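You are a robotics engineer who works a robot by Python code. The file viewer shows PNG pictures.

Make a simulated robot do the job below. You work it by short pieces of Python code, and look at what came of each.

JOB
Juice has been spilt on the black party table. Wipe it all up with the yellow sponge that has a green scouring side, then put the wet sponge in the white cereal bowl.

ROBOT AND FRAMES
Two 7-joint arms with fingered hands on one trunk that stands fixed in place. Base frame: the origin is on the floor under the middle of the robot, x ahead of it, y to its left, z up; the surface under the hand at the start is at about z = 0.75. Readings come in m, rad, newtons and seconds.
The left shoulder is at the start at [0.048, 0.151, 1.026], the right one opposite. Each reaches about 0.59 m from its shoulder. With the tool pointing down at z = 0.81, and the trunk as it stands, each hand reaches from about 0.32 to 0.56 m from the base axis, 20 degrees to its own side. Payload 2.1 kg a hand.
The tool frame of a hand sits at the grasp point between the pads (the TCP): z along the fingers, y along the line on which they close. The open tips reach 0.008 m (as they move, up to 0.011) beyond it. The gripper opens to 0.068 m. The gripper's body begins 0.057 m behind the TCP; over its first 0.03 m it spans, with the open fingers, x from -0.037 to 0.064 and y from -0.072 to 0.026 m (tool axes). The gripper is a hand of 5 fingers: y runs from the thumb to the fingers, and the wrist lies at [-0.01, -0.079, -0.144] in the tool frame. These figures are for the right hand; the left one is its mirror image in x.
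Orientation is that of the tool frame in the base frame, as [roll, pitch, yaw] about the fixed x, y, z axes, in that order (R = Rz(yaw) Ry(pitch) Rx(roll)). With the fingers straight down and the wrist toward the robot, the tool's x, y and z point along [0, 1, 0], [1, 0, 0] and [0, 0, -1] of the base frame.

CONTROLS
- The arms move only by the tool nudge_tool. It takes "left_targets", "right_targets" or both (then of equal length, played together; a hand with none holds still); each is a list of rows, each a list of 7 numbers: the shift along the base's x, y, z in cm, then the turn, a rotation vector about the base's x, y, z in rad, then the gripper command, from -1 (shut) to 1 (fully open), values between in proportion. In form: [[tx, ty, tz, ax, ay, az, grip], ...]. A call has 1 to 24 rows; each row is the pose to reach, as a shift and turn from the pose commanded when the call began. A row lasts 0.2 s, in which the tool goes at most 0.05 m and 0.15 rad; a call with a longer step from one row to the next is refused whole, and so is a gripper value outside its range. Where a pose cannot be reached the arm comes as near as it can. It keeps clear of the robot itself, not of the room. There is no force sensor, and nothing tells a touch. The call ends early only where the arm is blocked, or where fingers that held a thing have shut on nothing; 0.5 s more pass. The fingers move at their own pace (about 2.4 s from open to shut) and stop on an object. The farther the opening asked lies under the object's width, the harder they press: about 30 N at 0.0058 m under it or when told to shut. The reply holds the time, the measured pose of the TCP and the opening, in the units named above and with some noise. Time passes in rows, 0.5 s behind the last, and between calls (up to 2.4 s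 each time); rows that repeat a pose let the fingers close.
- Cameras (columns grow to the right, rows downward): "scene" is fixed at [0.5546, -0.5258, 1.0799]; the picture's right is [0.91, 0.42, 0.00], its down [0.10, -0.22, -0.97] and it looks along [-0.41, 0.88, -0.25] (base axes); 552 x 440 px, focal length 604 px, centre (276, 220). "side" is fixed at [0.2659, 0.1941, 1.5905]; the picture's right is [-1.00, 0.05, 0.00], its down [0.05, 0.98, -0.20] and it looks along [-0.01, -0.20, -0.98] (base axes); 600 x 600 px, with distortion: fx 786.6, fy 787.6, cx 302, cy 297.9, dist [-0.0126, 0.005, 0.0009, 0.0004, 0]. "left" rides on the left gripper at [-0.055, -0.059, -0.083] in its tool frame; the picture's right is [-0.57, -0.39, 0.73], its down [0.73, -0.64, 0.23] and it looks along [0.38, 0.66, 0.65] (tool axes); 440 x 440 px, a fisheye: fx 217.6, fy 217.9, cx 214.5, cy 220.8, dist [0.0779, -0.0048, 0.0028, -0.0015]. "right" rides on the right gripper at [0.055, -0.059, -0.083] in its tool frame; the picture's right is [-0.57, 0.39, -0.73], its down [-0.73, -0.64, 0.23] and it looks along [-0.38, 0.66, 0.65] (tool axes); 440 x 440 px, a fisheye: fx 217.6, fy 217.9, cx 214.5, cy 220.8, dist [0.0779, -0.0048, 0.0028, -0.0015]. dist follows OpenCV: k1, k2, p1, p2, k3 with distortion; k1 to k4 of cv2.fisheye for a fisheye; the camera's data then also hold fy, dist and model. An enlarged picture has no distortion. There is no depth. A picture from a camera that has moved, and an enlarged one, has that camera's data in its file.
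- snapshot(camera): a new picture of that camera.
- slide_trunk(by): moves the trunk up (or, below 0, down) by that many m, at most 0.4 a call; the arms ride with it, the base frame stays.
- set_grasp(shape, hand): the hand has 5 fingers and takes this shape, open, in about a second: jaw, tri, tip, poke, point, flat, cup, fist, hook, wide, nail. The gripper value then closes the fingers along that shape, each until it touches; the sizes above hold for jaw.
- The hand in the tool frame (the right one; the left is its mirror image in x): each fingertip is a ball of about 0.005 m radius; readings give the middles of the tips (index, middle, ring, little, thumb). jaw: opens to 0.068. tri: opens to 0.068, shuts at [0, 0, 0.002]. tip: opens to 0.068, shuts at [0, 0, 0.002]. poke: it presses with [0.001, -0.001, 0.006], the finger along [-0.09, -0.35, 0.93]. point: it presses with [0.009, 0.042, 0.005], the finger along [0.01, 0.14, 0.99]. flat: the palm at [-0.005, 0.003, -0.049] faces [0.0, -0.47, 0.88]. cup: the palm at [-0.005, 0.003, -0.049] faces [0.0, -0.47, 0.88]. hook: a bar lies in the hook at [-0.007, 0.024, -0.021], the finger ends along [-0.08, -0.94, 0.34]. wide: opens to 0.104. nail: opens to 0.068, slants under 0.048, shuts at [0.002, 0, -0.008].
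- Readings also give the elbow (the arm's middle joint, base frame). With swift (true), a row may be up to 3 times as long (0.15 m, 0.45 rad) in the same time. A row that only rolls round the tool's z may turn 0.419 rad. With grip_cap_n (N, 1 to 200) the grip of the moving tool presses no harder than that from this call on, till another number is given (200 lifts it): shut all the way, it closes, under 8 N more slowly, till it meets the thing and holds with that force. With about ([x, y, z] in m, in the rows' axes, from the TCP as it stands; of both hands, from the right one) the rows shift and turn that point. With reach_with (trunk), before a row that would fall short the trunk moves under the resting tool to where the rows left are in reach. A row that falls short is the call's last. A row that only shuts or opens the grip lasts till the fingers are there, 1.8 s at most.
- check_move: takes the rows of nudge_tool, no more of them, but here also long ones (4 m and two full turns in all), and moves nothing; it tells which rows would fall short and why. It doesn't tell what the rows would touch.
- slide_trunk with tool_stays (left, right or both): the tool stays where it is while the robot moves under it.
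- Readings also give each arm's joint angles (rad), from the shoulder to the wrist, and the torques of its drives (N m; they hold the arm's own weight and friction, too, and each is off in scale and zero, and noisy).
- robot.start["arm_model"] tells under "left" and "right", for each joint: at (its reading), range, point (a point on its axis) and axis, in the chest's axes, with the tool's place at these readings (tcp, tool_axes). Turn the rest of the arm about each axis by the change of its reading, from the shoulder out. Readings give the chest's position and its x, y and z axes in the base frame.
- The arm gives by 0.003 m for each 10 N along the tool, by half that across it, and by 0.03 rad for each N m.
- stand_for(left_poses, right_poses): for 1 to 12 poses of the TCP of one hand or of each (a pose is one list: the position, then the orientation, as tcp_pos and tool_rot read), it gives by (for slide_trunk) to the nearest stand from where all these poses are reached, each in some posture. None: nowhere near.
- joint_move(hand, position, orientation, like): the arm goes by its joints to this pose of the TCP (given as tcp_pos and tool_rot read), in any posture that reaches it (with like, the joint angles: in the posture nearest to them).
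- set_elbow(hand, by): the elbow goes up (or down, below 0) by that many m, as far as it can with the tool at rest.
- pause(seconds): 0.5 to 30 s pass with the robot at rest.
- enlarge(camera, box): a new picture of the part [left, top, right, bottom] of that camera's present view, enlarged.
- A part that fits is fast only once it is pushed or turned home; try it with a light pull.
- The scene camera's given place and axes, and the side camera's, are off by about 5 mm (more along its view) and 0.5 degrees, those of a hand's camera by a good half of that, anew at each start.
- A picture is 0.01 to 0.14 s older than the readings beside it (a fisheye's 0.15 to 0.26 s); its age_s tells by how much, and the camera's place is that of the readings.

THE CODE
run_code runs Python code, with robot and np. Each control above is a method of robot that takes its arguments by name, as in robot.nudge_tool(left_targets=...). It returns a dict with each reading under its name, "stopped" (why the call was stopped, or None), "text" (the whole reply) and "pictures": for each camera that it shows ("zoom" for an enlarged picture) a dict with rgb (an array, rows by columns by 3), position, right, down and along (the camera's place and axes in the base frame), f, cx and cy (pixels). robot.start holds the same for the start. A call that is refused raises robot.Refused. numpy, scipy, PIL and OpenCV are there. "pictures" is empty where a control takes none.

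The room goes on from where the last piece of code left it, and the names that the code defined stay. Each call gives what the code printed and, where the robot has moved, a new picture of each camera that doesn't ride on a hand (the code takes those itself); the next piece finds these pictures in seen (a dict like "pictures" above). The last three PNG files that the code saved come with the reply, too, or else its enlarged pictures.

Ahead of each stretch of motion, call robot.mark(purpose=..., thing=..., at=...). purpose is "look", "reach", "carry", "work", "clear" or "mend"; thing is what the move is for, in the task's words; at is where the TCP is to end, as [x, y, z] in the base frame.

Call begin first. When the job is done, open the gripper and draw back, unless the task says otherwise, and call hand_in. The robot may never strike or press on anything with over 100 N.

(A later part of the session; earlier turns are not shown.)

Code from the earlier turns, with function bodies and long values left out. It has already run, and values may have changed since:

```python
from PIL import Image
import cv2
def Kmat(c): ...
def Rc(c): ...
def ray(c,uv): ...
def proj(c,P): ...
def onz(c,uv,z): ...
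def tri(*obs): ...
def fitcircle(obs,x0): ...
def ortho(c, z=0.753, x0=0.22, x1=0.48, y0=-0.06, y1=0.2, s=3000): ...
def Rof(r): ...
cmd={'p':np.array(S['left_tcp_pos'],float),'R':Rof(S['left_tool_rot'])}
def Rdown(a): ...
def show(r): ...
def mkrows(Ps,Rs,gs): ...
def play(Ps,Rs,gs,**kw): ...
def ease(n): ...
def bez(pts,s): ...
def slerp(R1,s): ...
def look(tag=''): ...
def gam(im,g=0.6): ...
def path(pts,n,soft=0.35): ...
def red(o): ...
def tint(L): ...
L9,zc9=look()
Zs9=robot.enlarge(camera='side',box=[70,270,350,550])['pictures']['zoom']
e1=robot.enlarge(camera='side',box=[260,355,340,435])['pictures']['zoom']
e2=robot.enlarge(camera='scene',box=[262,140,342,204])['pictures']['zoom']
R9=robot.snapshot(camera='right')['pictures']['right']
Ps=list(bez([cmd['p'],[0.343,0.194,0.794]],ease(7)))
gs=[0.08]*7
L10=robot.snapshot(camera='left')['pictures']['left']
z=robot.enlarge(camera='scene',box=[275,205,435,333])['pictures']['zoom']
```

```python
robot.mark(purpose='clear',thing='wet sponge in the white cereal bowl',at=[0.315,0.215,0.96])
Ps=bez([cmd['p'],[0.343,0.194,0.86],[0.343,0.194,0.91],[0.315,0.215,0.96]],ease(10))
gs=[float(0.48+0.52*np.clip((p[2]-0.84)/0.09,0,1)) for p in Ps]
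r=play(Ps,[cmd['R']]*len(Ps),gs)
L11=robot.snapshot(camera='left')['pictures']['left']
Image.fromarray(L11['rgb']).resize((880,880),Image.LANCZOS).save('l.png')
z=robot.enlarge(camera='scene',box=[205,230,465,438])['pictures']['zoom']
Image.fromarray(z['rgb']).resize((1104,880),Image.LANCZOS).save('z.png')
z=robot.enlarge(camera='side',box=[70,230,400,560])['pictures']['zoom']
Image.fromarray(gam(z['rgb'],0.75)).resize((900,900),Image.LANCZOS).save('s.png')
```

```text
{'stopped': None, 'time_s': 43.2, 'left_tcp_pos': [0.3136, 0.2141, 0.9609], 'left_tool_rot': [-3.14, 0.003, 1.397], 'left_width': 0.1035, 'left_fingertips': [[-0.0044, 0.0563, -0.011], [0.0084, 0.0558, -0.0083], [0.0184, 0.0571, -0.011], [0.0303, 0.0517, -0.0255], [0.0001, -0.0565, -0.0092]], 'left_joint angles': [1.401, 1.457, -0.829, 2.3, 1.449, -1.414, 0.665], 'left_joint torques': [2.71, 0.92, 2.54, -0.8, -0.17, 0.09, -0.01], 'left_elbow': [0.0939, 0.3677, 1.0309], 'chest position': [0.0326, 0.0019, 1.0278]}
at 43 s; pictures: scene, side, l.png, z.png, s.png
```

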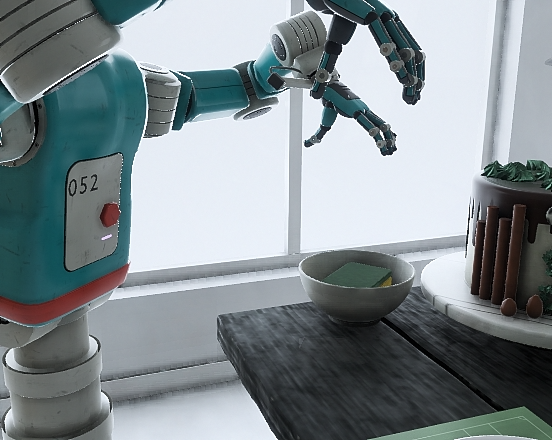

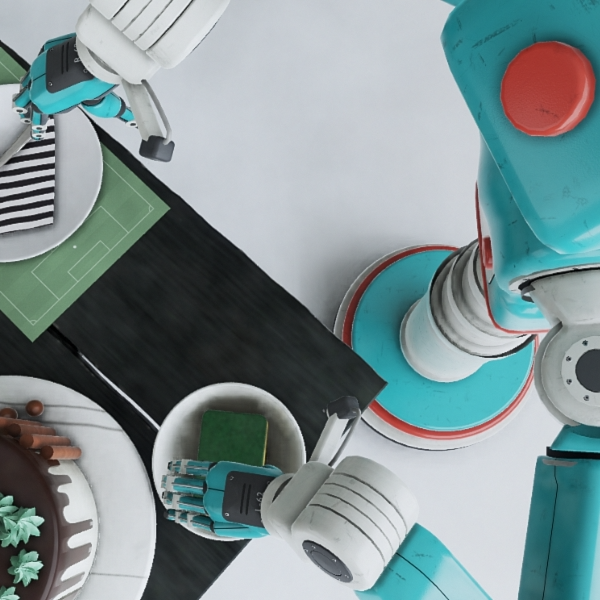

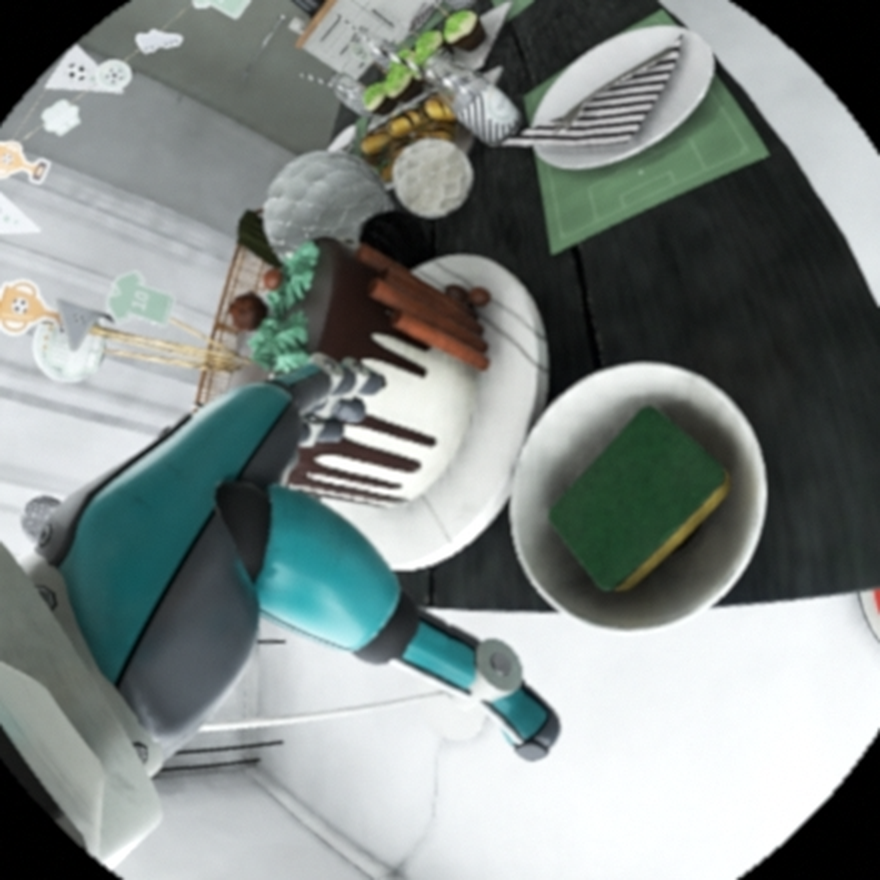

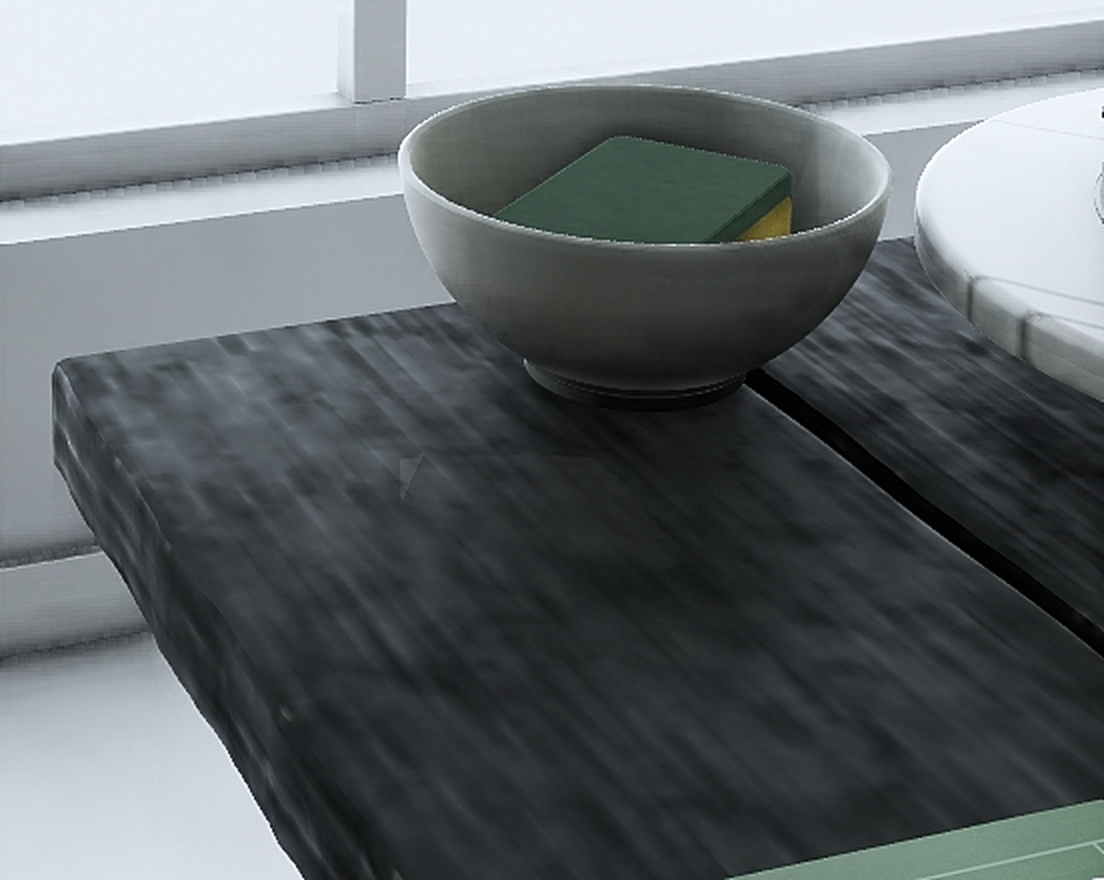

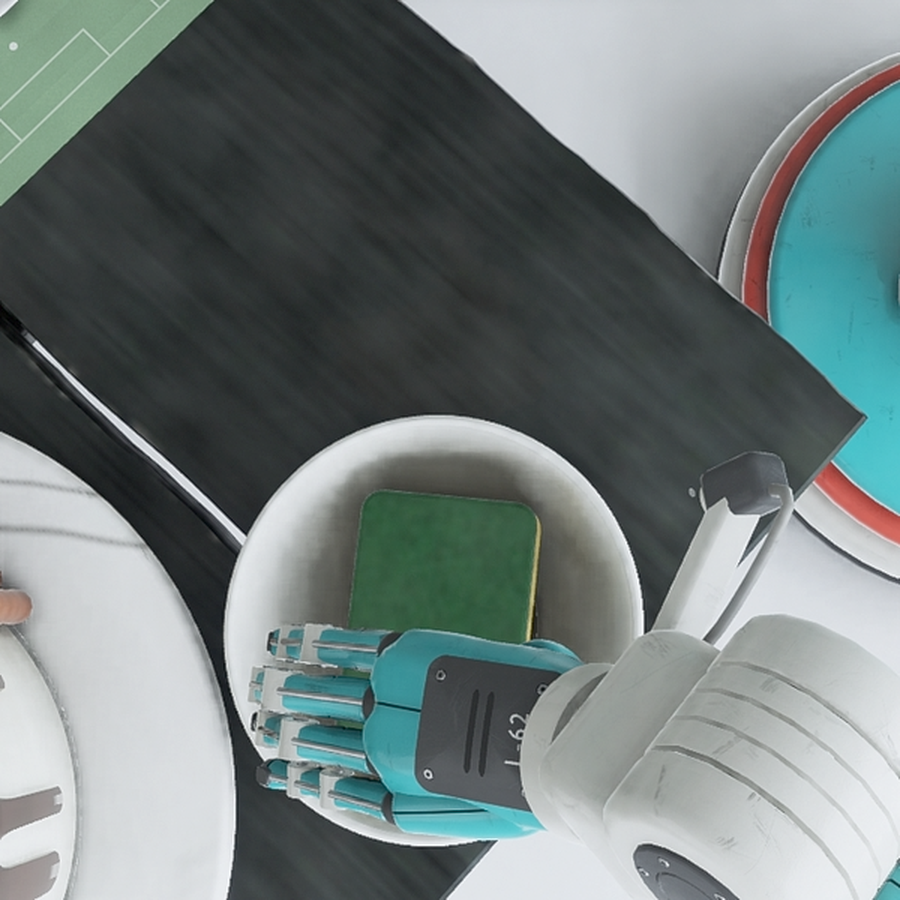

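Request:
hand_in()

```text
Handed in.
```

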